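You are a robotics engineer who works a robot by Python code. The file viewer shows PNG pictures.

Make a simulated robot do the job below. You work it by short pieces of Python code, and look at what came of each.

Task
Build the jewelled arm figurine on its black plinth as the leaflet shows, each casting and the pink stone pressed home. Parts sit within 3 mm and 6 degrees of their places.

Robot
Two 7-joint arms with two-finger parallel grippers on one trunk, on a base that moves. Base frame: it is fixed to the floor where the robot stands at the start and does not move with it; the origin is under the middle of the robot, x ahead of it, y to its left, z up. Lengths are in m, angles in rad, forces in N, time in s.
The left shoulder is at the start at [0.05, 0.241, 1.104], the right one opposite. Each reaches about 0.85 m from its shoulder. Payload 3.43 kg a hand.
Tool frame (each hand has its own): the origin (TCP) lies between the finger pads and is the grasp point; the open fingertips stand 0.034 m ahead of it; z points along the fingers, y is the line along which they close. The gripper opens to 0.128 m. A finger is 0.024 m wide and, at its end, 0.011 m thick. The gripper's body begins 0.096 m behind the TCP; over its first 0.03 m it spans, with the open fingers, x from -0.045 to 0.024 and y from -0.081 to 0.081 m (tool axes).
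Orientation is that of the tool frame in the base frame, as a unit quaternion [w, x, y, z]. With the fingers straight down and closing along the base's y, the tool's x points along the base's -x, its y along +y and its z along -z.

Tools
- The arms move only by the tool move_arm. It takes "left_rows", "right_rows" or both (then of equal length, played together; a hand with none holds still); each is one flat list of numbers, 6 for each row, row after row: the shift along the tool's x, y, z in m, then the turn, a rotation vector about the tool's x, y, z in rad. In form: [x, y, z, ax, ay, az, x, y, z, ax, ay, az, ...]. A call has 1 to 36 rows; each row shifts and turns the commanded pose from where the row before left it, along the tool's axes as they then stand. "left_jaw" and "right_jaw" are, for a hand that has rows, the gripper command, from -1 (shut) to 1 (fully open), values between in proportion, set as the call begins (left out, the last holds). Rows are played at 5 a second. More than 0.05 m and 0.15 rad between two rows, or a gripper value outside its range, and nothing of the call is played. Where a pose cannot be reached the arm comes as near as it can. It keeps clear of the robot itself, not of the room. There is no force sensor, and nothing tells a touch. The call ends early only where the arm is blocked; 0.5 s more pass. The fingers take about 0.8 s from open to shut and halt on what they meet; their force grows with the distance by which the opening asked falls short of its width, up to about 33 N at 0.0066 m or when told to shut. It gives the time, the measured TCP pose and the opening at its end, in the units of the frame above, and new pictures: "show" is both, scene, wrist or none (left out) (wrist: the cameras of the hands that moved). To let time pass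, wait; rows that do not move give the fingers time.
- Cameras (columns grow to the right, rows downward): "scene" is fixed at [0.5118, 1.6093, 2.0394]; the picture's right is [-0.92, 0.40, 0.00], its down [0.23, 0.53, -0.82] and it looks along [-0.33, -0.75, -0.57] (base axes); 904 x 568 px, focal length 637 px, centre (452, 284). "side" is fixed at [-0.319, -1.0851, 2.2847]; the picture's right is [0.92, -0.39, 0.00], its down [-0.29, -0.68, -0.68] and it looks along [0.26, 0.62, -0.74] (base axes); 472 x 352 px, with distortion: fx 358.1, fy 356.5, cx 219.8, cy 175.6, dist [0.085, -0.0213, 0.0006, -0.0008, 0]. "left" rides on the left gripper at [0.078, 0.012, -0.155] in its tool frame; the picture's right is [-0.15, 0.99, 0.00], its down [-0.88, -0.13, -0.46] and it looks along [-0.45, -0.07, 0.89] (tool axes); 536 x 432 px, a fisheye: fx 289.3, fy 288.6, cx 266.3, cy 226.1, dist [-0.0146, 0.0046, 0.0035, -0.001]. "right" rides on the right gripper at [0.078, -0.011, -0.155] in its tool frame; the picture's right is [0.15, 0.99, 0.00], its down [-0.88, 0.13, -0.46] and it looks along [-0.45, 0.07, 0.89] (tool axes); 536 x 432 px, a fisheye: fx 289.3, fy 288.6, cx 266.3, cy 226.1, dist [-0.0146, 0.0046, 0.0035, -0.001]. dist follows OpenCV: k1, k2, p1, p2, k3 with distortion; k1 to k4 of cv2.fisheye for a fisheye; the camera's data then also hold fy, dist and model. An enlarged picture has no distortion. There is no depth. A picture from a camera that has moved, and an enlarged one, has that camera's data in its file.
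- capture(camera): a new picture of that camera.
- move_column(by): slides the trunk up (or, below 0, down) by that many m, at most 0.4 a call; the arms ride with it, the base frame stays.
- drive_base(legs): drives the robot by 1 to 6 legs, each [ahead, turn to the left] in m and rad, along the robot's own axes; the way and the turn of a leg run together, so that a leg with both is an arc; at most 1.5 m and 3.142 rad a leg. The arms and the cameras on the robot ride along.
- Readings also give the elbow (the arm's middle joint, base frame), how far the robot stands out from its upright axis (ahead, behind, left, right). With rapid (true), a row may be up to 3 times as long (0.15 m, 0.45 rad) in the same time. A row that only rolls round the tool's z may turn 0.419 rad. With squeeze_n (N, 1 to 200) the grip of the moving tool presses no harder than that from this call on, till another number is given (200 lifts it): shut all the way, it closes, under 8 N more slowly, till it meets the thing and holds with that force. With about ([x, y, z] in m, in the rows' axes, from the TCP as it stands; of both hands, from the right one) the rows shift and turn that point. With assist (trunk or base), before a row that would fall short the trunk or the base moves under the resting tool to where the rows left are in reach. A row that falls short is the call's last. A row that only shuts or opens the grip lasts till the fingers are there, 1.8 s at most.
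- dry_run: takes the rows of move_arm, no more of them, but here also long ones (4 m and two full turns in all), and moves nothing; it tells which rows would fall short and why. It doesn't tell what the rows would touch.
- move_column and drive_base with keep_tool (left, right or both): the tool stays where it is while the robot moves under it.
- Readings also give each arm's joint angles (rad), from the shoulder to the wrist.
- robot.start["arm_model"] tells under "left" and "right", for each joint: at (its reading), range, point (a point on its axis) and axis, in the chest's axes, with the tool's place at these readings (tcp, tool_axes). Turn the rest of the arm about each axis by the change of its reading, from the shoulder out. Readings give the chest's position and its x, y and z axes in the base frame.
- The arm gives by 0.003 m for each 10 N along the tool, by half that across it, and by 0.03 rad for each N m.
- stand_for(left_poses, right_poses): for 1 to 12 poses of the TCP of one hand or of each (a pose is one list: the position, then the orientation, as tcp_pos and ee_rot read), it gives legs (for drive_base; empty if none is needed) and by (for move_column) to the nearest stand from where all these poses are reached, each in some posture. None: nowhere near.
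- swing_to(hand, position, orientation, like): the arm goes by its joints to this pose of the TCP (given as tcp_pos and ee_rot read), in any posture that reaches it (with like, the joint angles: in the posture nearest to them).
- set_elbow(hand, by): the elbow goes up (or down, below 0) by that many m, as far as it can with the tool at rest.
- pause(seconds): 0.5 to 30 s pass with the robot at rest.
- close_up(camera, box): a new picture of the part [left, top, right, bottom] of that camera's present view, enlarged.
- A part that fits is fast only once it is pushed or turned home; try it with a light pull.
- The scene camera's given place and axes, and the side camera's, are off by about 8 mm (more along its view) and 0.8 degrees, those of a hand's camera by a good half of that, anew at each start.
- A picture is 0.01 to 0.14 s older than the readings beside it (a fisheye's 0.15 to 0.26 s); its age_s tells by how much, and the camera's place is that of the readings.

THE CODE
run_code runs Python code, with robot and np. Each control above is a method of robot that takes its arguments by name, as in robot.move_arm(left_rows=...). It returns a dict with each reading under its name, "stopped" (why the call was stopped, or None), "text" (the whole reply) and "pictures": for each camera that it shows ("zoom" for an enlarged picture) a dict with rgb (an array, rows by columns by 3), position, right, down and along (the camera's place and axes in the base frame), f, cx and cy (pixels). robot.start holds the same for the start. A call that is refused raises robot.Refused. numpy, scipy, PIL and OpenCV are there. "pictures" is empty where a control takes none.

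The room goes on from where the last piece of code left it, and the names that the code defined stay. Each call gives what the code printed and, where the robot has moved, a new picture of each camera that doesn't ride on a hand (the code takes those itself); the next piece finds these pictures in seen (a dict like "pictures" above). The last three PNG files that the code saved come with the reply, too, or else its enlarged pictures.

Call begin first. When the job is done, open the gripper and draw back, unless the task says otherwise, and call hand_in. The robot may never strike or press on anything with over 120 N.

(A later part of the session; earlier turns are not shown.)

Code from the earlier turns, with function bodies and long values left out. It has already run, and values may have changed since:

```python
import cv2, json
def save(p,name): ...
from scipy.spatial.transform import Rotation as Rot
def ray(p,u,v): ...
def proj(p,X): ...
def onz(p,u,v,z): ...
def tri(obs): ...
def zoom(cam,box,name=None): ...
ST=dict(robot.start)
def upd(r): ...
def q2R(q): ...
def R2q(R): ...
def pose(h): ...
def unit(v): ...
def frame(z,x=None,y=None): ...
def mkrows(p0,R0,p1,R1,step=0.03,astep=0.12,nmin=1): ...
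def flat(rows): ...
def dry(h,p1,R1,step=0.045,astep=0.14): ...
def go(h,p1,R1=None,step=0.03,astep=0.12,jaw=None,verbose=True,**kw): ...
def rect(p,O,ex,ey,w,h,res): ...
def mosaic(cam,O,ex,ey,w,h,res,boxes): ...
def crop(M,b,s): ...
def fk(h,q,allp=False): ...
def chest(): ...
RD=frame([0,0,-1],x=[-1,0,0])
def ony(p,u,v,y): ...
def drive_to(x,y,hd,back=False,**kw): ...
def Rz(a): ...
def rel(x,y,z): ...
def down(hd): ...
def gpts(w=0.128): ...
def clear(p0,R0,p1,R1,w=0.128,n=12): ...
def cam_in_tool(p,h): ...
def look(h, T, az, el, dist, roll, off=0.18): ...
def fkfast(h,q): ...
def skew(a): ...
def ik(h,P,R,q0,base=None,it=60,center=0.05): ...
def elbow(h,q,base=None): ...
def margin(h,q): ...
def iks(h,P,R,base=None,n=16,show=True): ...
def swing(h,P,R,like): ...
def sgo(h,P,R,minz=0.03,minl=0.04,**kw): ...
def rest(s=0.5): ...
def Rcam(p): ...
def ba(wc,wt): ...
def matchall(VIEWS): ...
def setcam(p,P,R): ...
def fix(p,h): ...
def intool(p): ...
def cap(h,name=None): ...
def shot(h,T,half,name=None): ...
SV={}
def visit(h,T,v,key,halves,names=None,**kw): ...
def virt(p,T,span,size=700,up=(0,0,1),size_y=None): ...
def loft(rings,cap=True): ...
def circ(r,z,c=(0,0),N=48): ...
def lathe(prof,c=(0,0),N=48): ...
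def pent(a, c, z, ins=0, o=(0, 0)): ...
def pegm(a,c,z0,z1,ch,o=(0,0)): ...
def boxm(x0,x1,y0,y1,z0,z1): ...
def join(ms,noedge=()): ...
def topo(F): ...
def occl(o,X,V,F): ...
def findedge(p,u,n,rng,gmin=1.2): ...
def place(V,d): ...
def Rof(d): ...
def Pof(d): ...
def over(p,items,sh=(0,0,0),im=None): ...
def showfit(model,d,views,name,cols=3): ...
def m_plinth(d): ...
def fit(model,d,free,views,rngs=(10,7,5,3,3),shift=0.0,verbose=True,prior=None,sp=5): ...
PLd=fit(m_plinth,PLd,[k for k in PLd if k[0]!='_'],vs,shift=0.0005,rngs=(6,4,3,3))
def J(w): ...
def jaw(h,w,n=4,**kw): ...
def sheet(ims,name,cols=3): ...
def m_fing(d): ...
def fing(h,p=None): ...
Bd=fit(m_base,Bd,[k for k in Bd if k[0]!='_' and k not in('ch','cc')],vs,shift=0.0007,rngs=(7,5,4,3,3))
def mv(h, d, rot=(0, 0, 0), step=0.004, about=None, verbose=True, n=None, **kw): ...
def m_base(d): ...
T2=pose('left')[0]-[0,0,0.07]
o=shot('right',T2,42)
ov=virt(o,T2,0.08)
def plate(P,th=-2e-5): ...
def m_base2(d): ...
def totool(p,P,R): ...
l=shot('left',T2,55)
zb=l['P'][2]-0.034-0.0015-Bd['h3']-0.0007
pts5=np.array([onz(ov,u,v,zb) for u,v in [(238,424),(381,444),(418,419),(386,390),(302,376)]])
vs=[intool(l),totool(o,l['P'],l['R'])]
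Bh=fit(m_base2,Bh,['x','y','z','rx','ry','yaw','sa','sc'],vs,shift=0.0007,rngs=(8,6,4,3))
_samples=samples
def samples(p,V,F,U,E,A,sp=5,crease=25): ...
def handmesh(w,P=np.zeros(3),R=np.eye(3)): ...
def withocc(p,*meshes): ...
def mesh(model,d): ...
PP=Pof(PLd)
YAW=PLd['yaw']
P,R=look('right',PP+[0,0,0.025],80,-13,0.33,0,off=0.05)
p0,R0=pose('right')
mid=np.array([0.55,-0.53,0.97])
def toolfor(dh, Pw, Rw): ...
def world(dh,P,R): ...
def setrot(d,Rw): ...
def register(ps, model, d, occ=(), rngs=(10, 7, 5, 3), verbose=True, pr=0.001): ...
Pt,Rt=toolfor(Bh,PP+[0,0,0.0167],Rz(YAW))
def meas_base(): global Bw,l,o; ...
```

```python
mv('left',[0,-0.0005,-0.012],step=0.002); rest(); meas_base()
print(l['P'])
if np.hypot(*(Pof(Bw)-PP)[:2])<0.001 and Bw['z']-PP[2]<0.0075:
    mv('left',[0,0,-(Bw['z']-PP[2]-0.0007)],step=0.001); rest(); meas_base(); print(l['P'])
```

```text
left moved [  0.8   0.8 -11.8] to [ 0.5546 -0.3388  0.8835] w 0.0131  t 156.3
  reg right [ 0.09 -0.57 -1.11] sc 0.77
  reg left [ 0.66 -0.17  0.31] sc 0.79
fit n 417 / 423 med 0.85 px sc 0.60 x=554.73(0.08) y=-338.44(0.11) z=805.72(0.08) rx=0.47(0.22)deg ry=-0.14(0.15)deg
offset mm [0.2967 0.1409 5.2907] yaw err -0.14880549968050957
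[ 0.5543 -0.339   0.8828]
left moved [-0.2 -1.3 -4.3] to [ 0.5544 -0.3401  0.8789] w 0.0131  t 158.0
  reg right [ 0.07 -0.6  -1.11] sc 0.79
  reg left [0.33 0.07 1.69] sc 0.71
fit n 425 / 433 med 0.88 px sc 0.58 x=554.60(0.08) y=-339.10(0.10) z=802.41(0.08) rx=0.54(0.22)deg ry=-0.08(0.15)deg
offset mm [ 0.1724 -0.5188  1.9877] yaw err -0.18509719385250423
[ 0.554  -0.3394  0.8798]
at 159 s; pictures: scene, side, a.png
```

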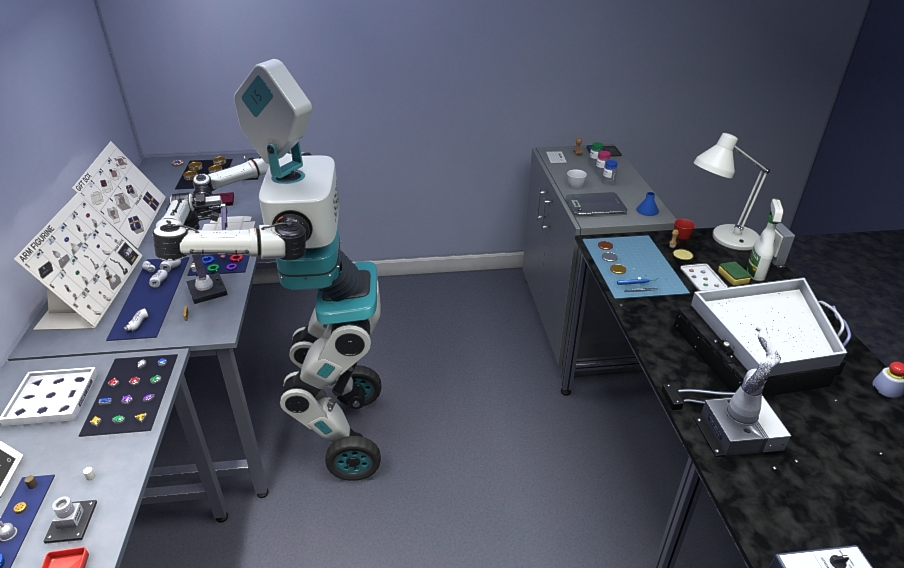

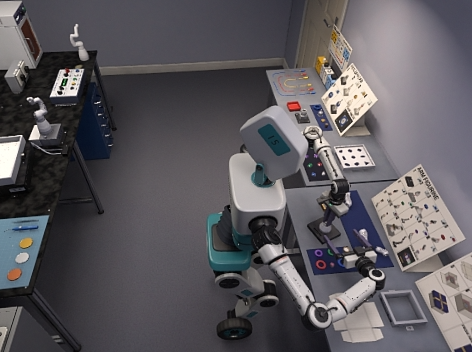

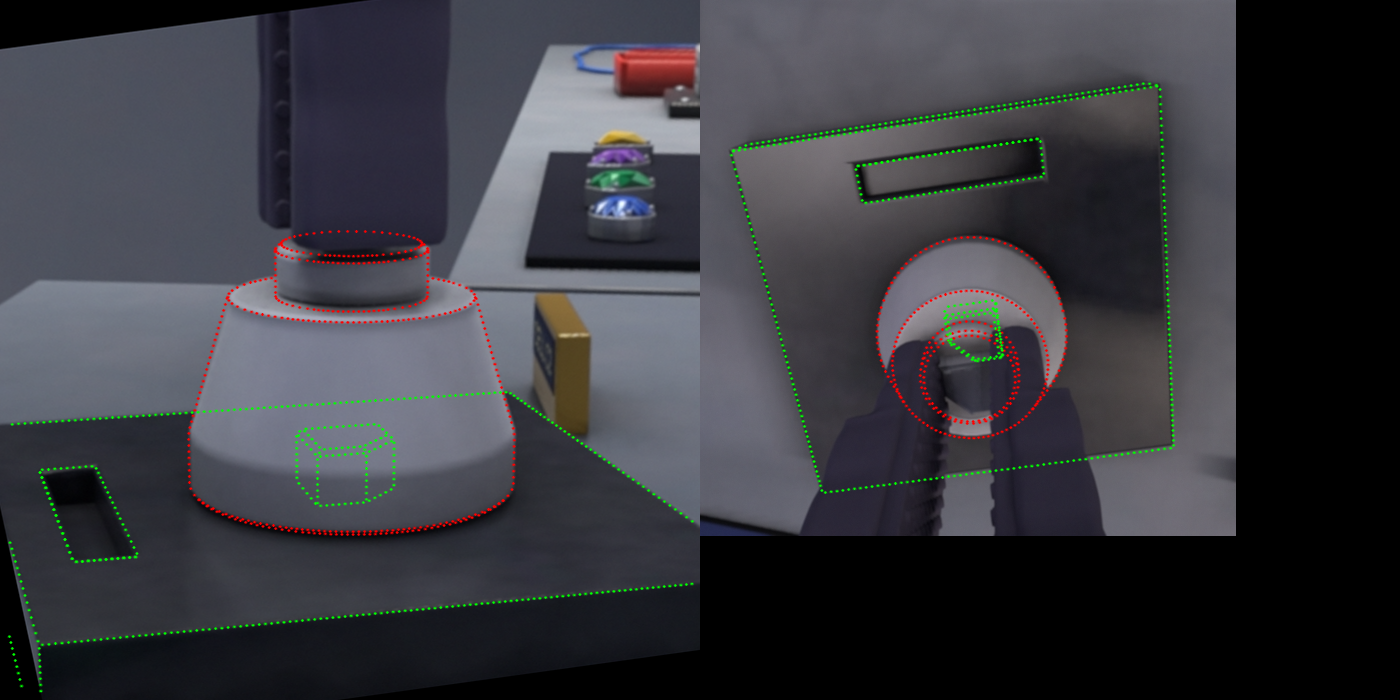

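```python
for i in range(3):
    mv('left',[0,0,-0.002],step=0.001); rest(); meas_base(); print(l['P'], 'tcp-part',(l['P']+0-Pof(Bw))[2])
```

```text
left moved [-0.3  0.8 -0.6] to [ 0.5541 -0.3394  0.8783] w 0.0131  t 159.4
  reg right [ 0.06 -0.54 -1.21] sc 0.78
  reg left [-0.08 -0.22  0.14] sc 0.76
fit n 413 / 423 med 0.84 px sc 0.60 x=554.53(0.08) y=-338.13(0.11) z=801.52(0.08) rx=0.41(0.22)deg ry=-0.22(0.15)deg
offset mm [0.0983 0.4508 1.0973] yaw err -0.16765563779805173
[ 0.5532 -0.3385  0.8789] tcp-part 0.07735796820956142
left moved [0. 0. 0.] to [ 0.5541 -0.3394  0.8783] w 0.0131  t 160.7
  reg right [ 0.33 -0.69 -1.06] sc 0.78
  reg left [-0.08 -0.2   0.11] sc 0.76
fit n 417 / 424 med 0.81 px sc 0.61 x=554.54(0.08) y=-338.12(0.11) z=801.50(0.08) rx=0.43(0.22)deg ry=-0.23(0.15)deg
offset mm [0.1129 0.4543 1.0787] yaw err -0.16284169945126692
[ 0.5532 -0.3385  0.8788] tcp-part 0.07733087303552699
left moved [0. 0. 0.] to [ 0.5541 -0.3394  0.8783] w 0.0131  t 161.9
  reg right [-0.17 -0.81 -1.05] sc 0.75
  reg left [-0.11 -0.19  0.13] sc 0.76
fit n 413 / 422 med 0.85 px sc 0.60 x=554.51(0.08) y=-338.14(0.11) z=801.56(0.08) rx=0.46(0.22)deg ry=-0.19(0.15)deg
offset mm [0.0849 0.4398 1.1321] yaw err -0.15888500974248895
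[ 0.5532 -0.3385  0.8788] tcp-part 0.07728538167722732
at 162 s; pictures: scene, side, a.png
```

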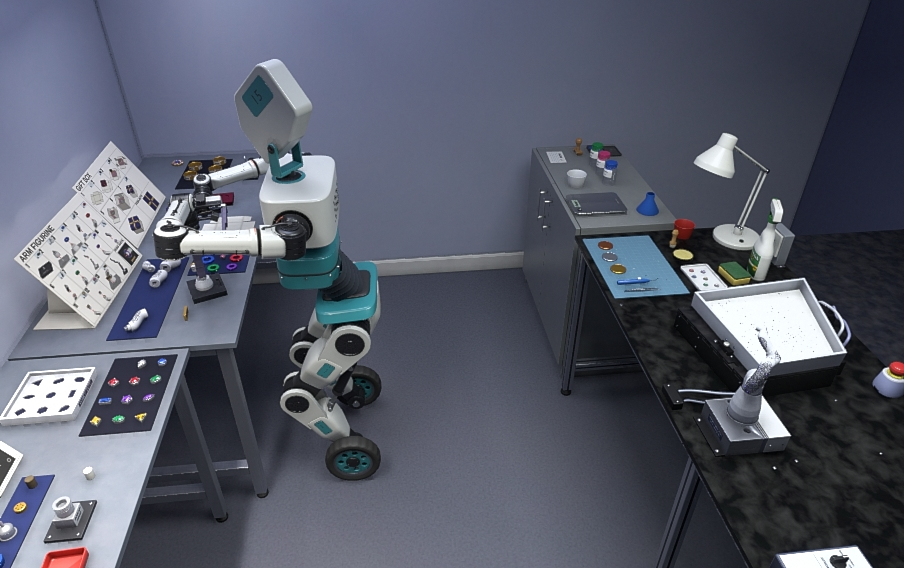

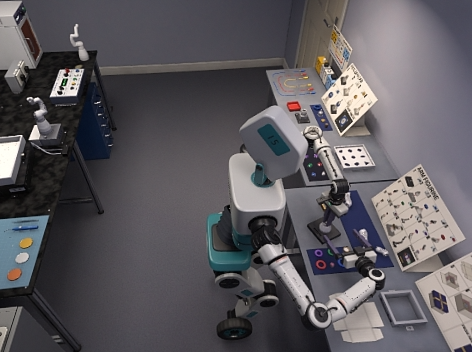

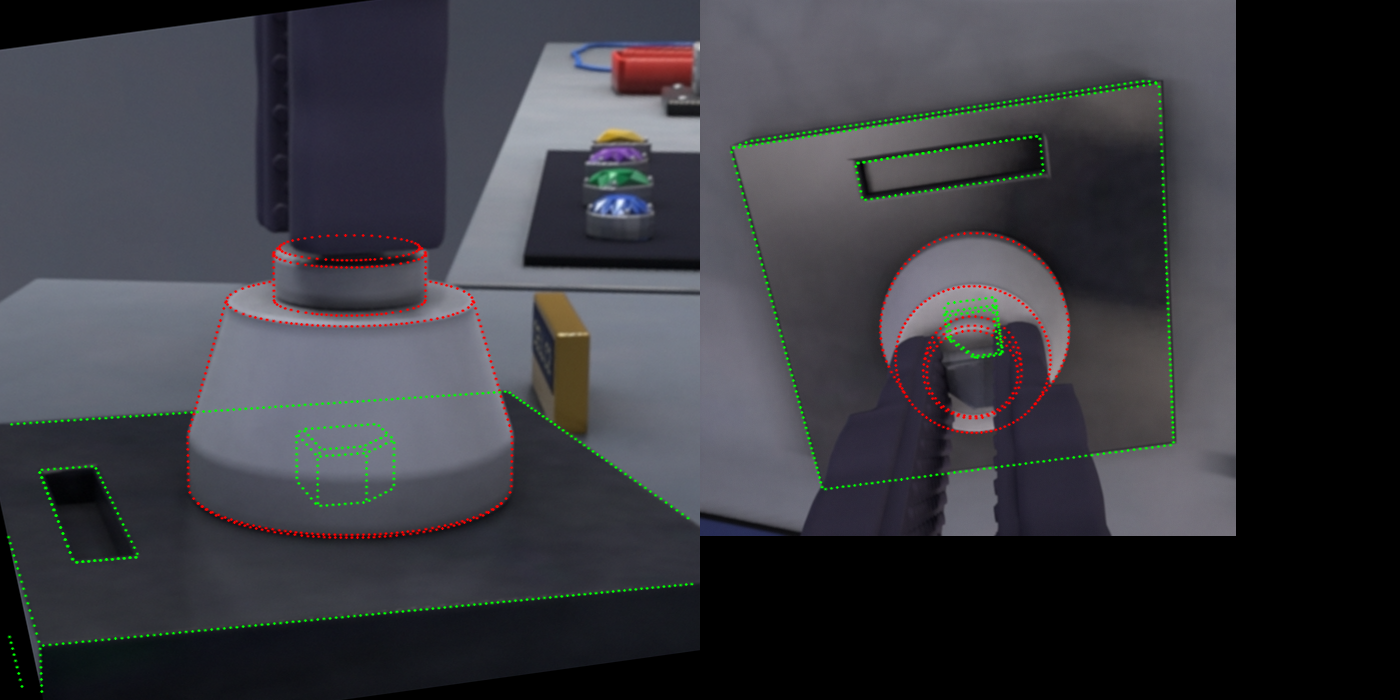

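```python
def quick(h,T,half,ref=None):
    p=shot(h,T,half); return p
def flow(a,b,box):
    g=lambda p:cv2.cvtColor(p['rgb'],cv2.COLOR_RGB2GRAY).astype(np.float32)
    x0,y0,x1,y1=box; c=cv2.matchTemplate(g(b),g(a)[y0:y1,x0:x1],cv2.TM_CCOEFF_NORMED); _,mx,_,(i,j)=cv2.minMaxLoc(c)
    sx=0.5*(c[j,i-1]-c[j,i+1])/(c[j,i-1]-2*c[j,i]+c[j,i+1]); sy=0.5*(c[j-1,i]-c[j+1,i])/(c[j-1,i]-2*c[j,i]+c[j+1,i])
    return np.round([i+sx-x0,j+sy-y0,mx],2)
for i in range(3):
    mv('left',[0,0,0.002],step=0.001); rest(); meas_base(); print(l['P'],'plinth z seen by o',)
```

```text
left moved [0. 0. 0.] to [ 0.5541 -0.3394  0.8783] w 0.0131  t 163.1
  reg right [ 0.05 -1.29 -0.8 ] sc 0.76
  reg left [-0.04 -0.25  0.  ] sc 0.77
fit n 417 / 423 med 0.80 px sc 0.61 x=554.48(0.08) y=-338.09(0.11) z=801.50(0.08) rx=0.39(0.22)deg ry=-0.18(0.15)deg
offset mm [0.0502 0.489  1.0792] yaw err -0.15686440096857768
[ 0.5532 -0.3385  0.8788] plinth z seen by o
left moved [0. 0. 0.] to [ 0.5541 -0.3394  0.8783] w 0.0131  t 164.5
  reg right [ 0.12 -0.8  -1.14] sc 0.78
  reg left [-0.05 -0.26  0.  ] sc 0.77
fit n 414 / 421 med 0.82 px sc 0.61 x=554.51(0.08) y=-338.12(0.11) z=801.51(0.08) rx=0.37(0.22)deg ry=-0.20(0.15)deg
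offset mm [0.0766 0.453  1.0856] yaw err -0.15477024949227405
[ 0.5532 -0.3385  0.8788] plinth z seen by o
left moved [0. 0. 0.] to [ 0.5541 -0.3394  0.8783] w 0.0131  t 165.7
  reg right [-0.13 -0.45 -1.02] sc 0.78
  reg left [-0.1  -0.19  0.08] sc 0.77
fit n 413 / 422 med 0.83 px sc 0.61 x=554.52(0.08) y=-338.15(0.11) z=801.55(0.08) rx=0.49(0.22)deg ry=-0.20(0.15)deg
offset mm [0.0859 0.4306 1.1282] yaw err -0.15062250054564705
[ 0.5532 -0.3386  0.8788] plinth z seen by o
at 166 s; pictures: scene, side, a.png
```

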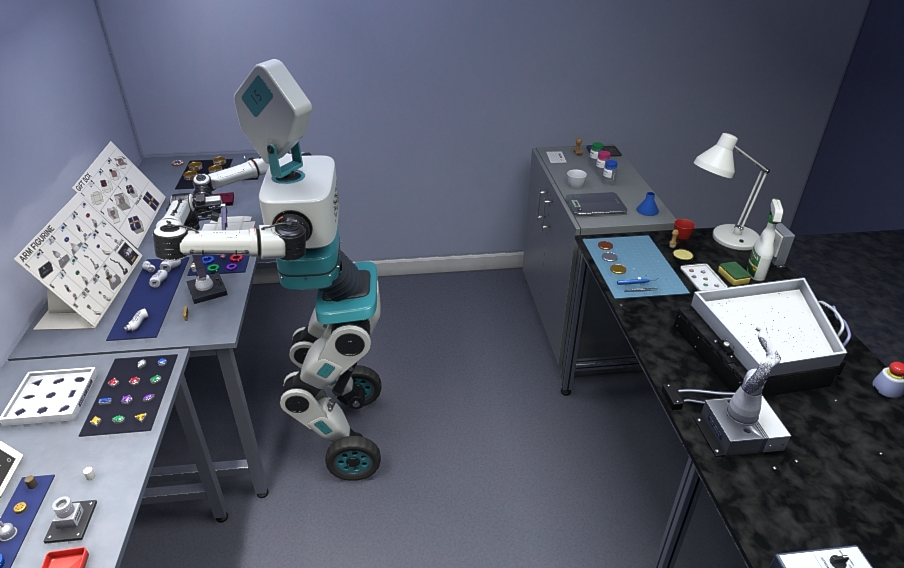

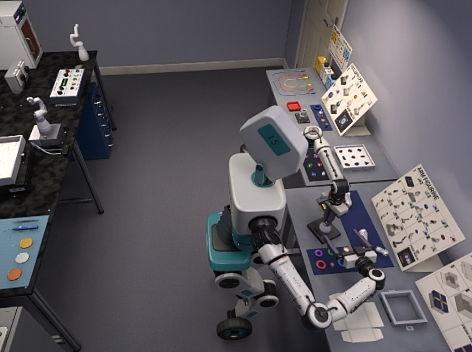

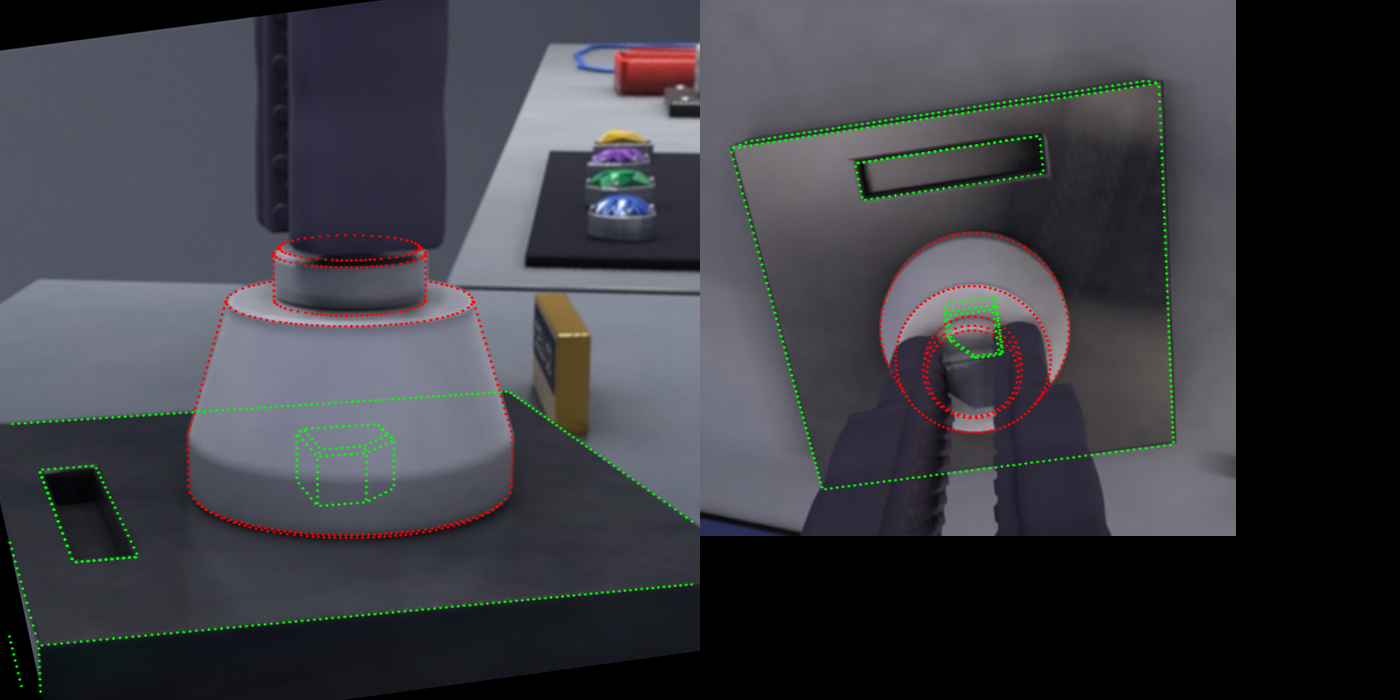

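```python
o0=o
for dz in(0.003,0.002):
    mv('left',[0,0,dz],step=0.001); rest(); meas_base(); print(l['P'])
sheet([o0['rgb'],o['rgb']],'b.png')
```

```text
left moved [0.3 1.3 1.2] to [ 0.5544 -0.3382  0.8795] w 0.0131  t 167.4
  reg right [ 0.41 -1.29  0.7 ] sc 0.73
  reg left [0.06 0.03 1.51] sc 0.72
fit n 440 / 444 med 0.46 px sc 0.72 x=554.74(0.07) y=-338.01(0.10) z=801.55(0.07) rx=0.47(0.20)deg ry=0.09(0.13)deg
offset mm [0.3073 0.5695 1.1269] yaw err -0.12519894668373674
[ 0.5543 -0.3385  0.8797]
left moved [-1.2 -1.3  1.9] to [ 0.5532 -0.3397  0.8816] w 0.0131  t 168.7
  reg right [ 0.68 -1.48  2.06] sc 0.74
  reg left [ 0.41 -0.33  2.46] sc 0.77
fit n 384 / 452 med 0.75 px sc 0.48 x=554.07(0.10) y=-338.12(0.10) z=802.30(0.09) rx=0.01(0.23)deg ry=-0.28(0.17)deg
offset mm [-0.3632  0.4554  1.871 ] yaw err -0.16707021335854136
[ 0.5536 -0.3389  0.8814]
at 169 s; pictures: scene, side, a.png, b.png
```

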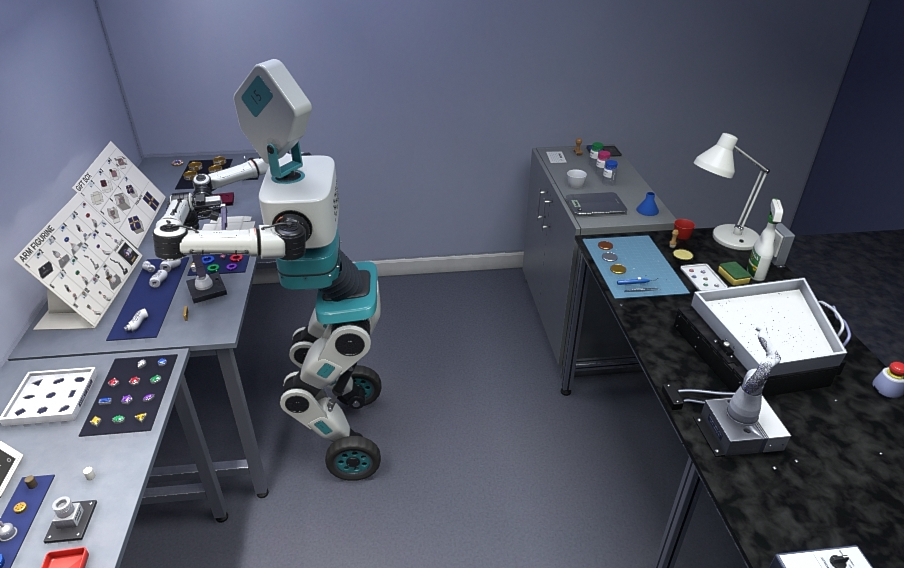

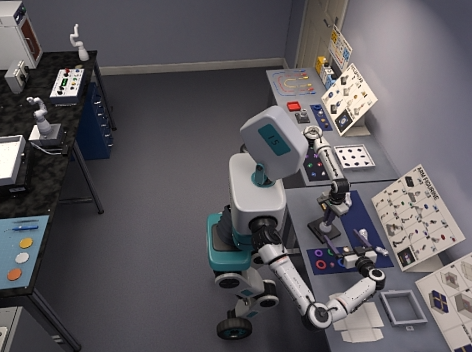

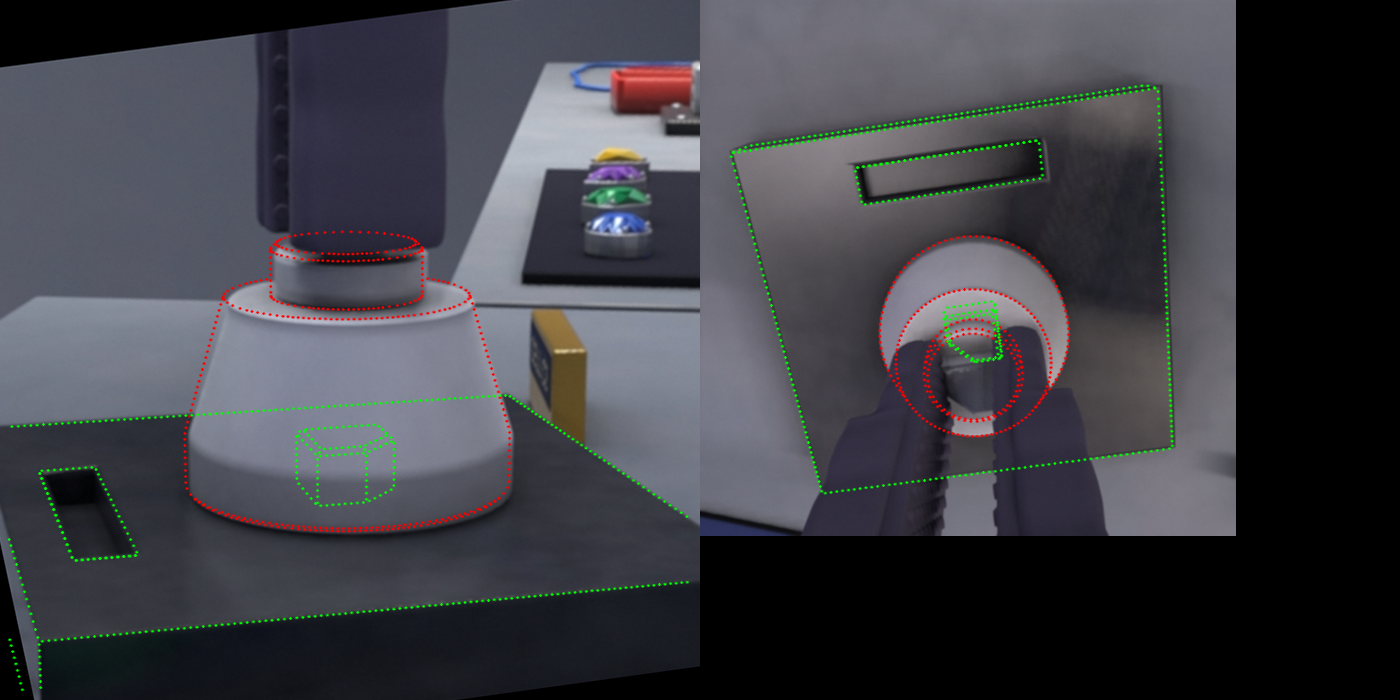

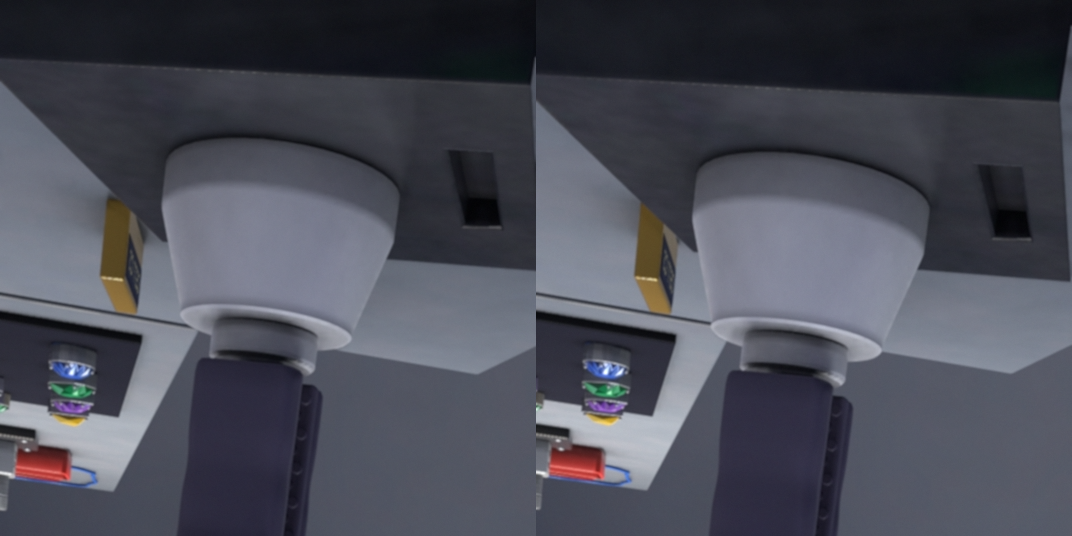

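```python
mv('left',[0,0,-0.0055],step=0.001); rest()
jaw('left',0.04,n=5)
mv('left',[0,0,0.06],step=0.01); rest()
o=shot('right',PP+[0,0,0.02],62); l=shot('left',PP+[0,0,0.0],70); l2=shot('left',PP+[0,0,0.04],45)
Bw=dict(Bd); Bw.update(x=PP[0],y=PP[1],z=PP[2]+0.0011,yaw=YAW); Bw.pop('_sh',None)
def m_pb(d):
    V,F,U=m_base(Bd); return join([m_plinth(PLd)[:2],(V+[d['bx'],d['by'],d['bz']],F)])
TW=dict(x=PP[0],y=PP[1],z=PP[2],yaw=YAW,bx=0.0001,by=0.0004,bz=0.0011)
hm=handmesh(ST['left_width'],l['P'],l['R'])
vs=[withocc(p,hm) for p in(o,l,l2)]
TW=fit(m_pb,TW,['x','y','z','yaw'],vs,shift=0.0006,rngs=(14,10,7,5))
TW=fit(m_pb,TW,['x','y','z','yaw','bx','by','bz'],vs,shift=0.0006,rngs=(7,5,3))
showfit(m_pb,TW,vs,'a.png')
```

```text
left moved [ 0.1 -0.2 -3.5] to [ 0.5534 -0.3399  0.878 ] w 0.0131  t 170.5
jaw left 0.0399 None 172.6
left moved [-1.3 -0.9 60.1] to [ 0.5524 -0.341   0.9382] w 0.0399  t 174.3
fit n 2365 / 2385 med 0.64 px sc 0.69 x=554.37(0.42) y=-340.19(0.43) z=799.48(0.43) yaw=4.45(0.04)deg
  shifts [[0.13, -0.18, 0.39], [-0.13, 0.15, -0.4]]
fit n 2339 / 2386 med 0.43 px sc 0.76 x=554.47(0.42) y=-339.87(0.44) z=799.38(0.43) yaw=4.46(0.04)deg bx=-0.18(0.04) by=0.02(0.06) bz=1.35(0.07)
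  shifts [[0.11, -0.21, 0.35], [-0.11, 0.22, -0.35]]
at 175 s; pictures: scene, side, a.png
```

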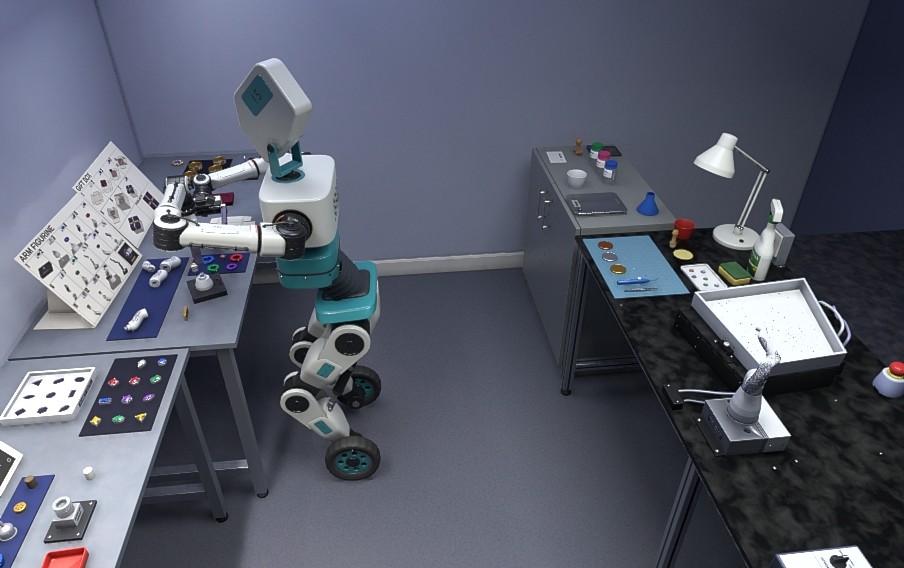

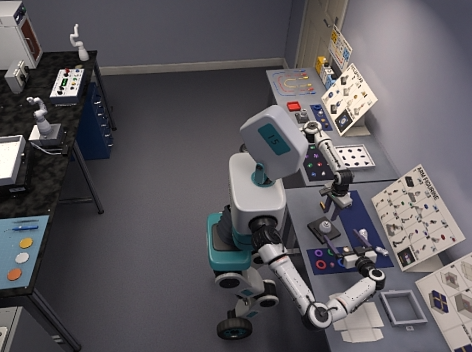

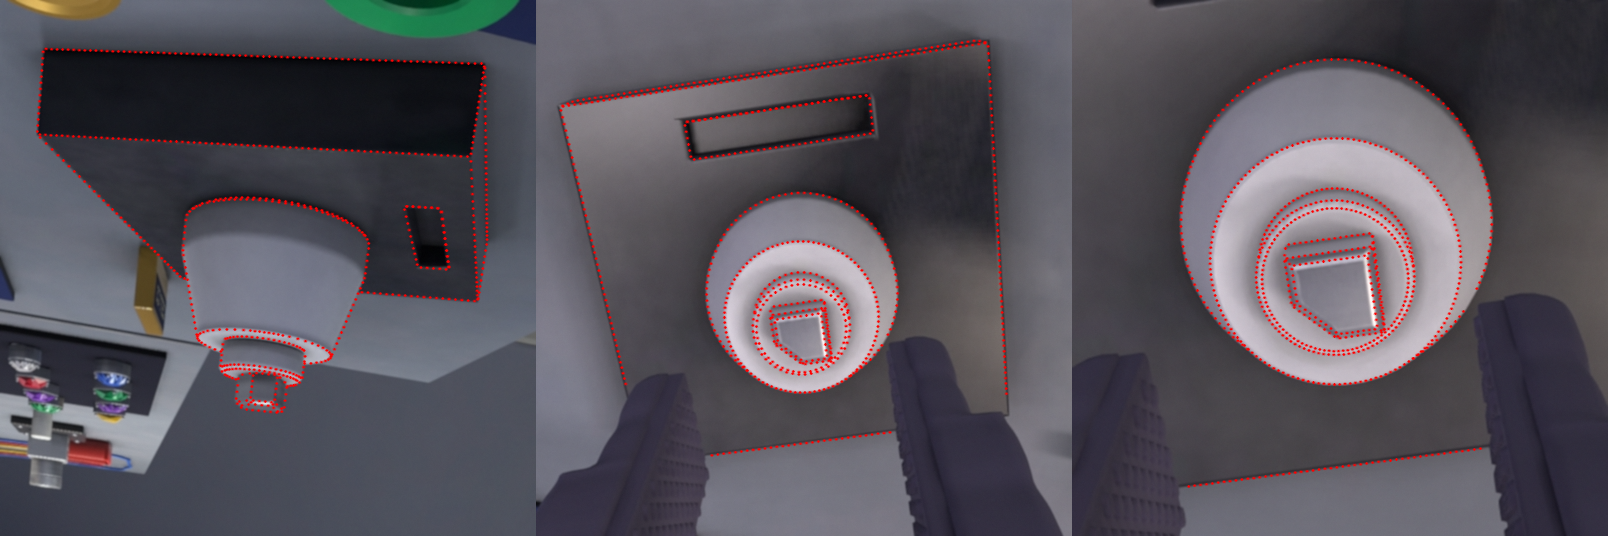

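```python
TW['z']=0.7998; TW.pop('_sh'); PP=Pof(TW); YAW=TW['yaw']
p0,R0=pose('left'); sgo('left',[0.56,-0.15,1.0],R0)
P,R=look('left',PP+[0,0,0.05],-85,-15,0.36,0,off=0.05); print(P); sgo('left',P,R); print(ST['left_joint angles'],ST['left_elbow'])
RM=np.array([0.485,-0.50,0.79])
p0,R0=pose('right'); sgo('right',[0.50,-0.52,1.0],R0)
visit('right',RM,(10,-85,0.28,0),'rm',[(RM,100)],['a.png']); print(ST['right_joint angles'],ST['right_elbow'])
```

```text
left at [ 0.5582 -0.1474  1.0017] err mm [-1.8  2.6  1.7] ang deg 0.41 w 0.0399 t 176.6
[ 0.5271 -0.1653  0.9697]
NOT GOING 0.133 0.395 left hand would fall short: row 5, 6, 7, 8, 9, 10, 11, 12, 13, 14 (row 5: joint 4 at its end (1 is at the shoulder); short by 0.003 m and 0.052 rad; another posture of the arm reaches the last pose; with assist the robot looks for a place from which the rows are in reach)
[1.955, 0.869, -1.536, 2.14, 1.958, -1.714, 1.731] [0.5596, 0.1494, 1.1905]
right at [ 0.4989 -0.52    1.0001] err mm [-1.1  0.   0.1] ang deg 0.10 w 0.128 t 177.6
right at [ 0.522  -0.48    0.9101] err mm [0.5931 2.4108 2.7224] ang deg 0.21 w 0.128 t 180.9
[1.614, 0.614, -1.524, 1.815, 1.677, -1.7, 0.696] [0.3348, -0.6884, 1.1242]
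at 181 s; pictures: scene, side, a.png
```

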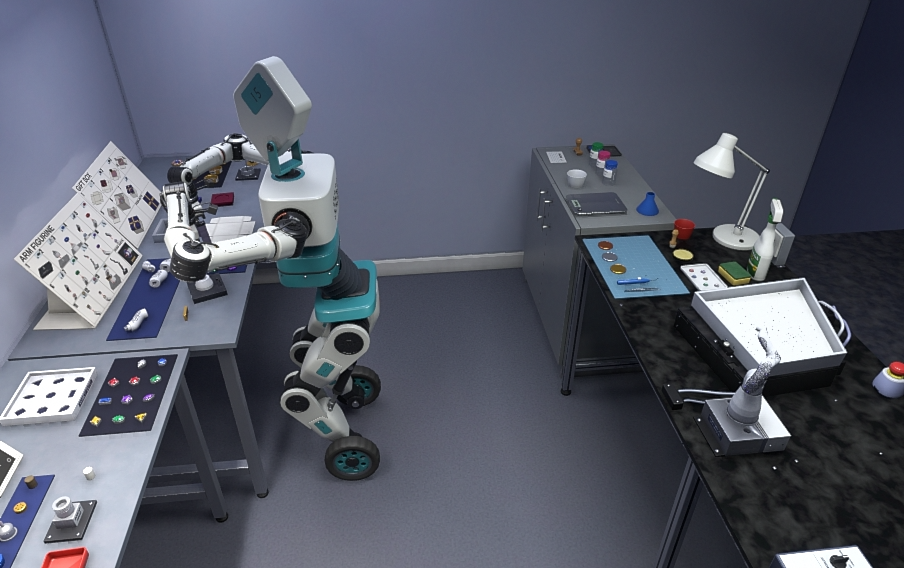

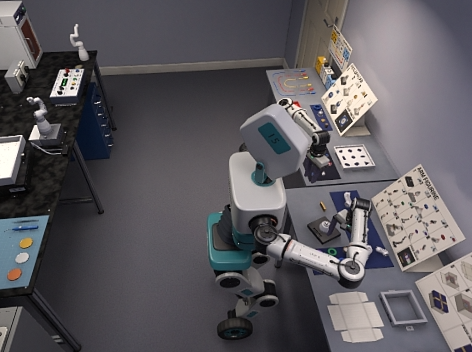

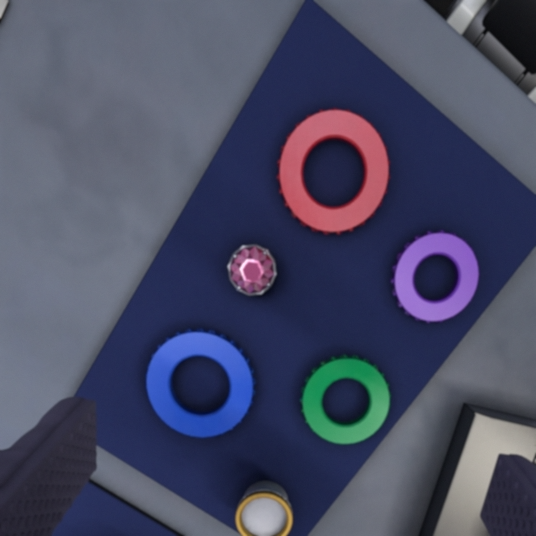

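```python
p=SV['rm0']; LOC={}
for n,u,v,z in [('red',334,171,0.793),('purple',436,277,0.793),('blue',200,384,0.793),('green',346,401,0.793),('stone',252,270,0.80),('cup',264,516,0.812)]:
    LOC[n]=onz(p,u,v,z); print(n,LOC[n]); SV[n+'_t']=shot('right',LOC[n],38)
P,R=look('right',RM+[0.02,0,0],50,-40,0.30,0)
if sgo('right',P,R):
    rest()
    for n in LOC: SV[n+'_o']=shot('right',LOC[n]-[0,0,0.005],38)
sheet([virt(SV[n+'_o'],LOC[n]-[0,0,0.005],0.065,500)['rgb'] for n in LOC],'a.png')
CM=np.array([0.70,-0.48,0.80])
visit('right',CM,(0,-75,0.30,0),'cm',[(CM,100)],['b.png'])
```

```text
red [ 0.4269 -0.4931  0.793 ]
purple [ 0.4514 -0.4392  0.793 ]
blue [ 0.5254 -0.5223  0.793 ]
green [ 0.513  -0.4576  0.793 ]
stone [ 0.4719 -0.5134  0.8   ]
cup [ 0.5702 -0.4784  0.812 ]
right at [ 0.4501 -0.5487  0.9115] err mm [-0.9595 -1.5292 -1.8665] ang deg 0.29 w 0.128 t 183.8
right at [ 0.713  -0.4667  0.9412] err mm [ 0.2418  2.3    -0.4693] ang deg 0.67 w 0.128 t 186.8
at 187 s; pictures: scene, side, a.png, b.png
```

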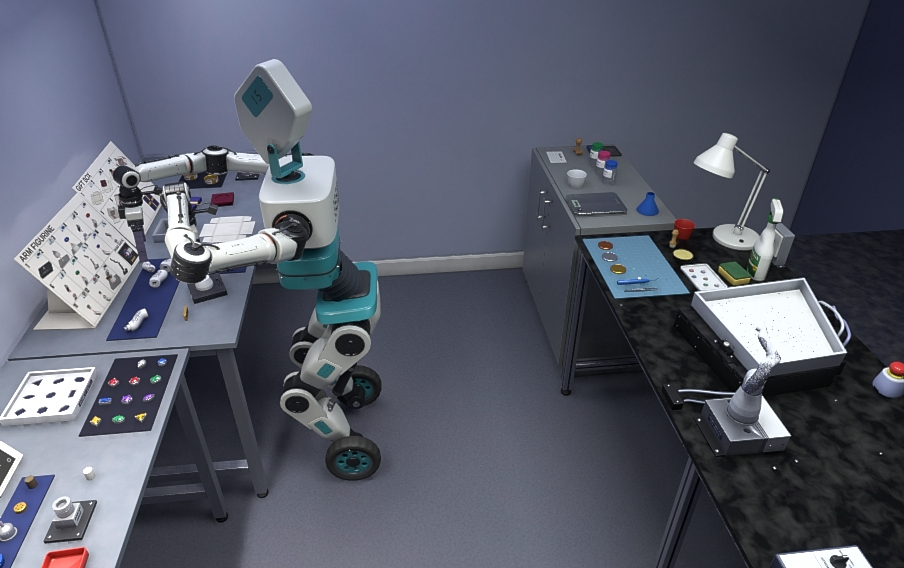

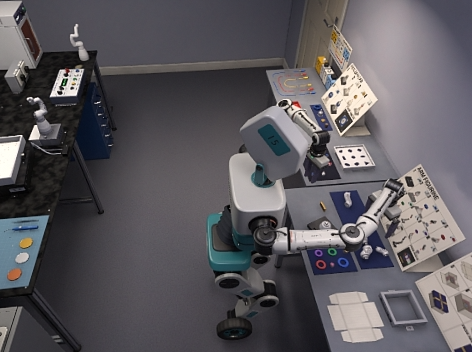

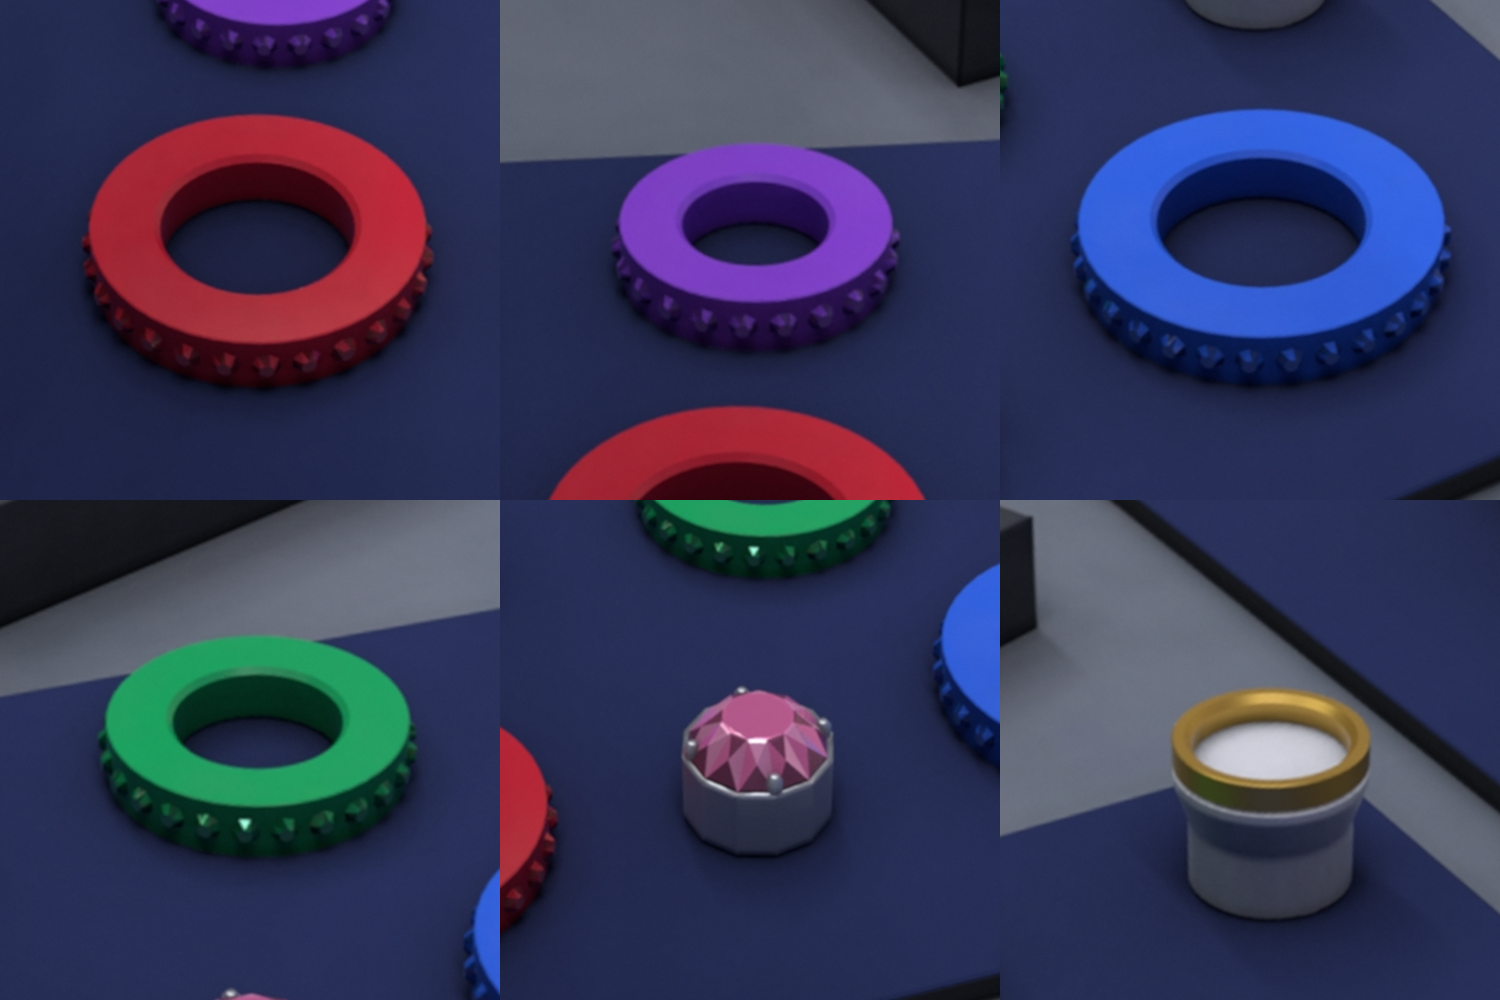

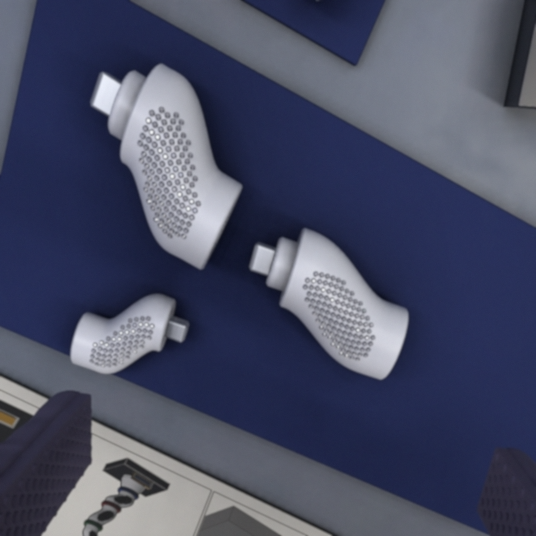

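```python
p=SV['cm0']
for n,u,v,z,hf in [('c1',168,165,0.803,58),('c2',332,303,0.80,52),('c4',130,333,0.796,40)]:
    LOC[n]=onz(p,u,v,z); print(n,LOC[n]); SV[n+'_t']=shot('right',LOC[n],hf)
for key,v in [('_o',(50,-45,0.30,0)),('_p',(-35,-50,0.30,-30))]:
    P,R=look('right',CM,*v)
    if sgo('right',P,R):
        rest()
        for n,hf in(('c1',58),('c2',52),('c4',40)): SV[n+key]=shot('right',LOC[n],hf)
sheet([virt(SV[n+k],LOC[n],0.11,560,up=(0,-1,0) if k=='_t' else (0,0,1))['rgb'] for n in('c1','c2','c4') for k in('_t','_o','_p') if n+k in SV],'a.png')
```

```text
c1 [ 0.6477 -0.5294  0.803 ]
c2 [ 0.694 -0.454  0.8  ]
c4 [ 0.7224 -0.5461  0.796 ]
right at [ 0.6533 -0.5194  0.9306] err mm [ 0.156  -0.6722  1.5317] ang deg 0.35 w 0.128 t 189.5
right at [ 0.6716 -0.4201  0.9243] err mm [-0.7715 -0.9782 -1.7336] ang deg 0.14 w 0.128 t 192.4
at 193 s; pictures: scene, side, a.png
```

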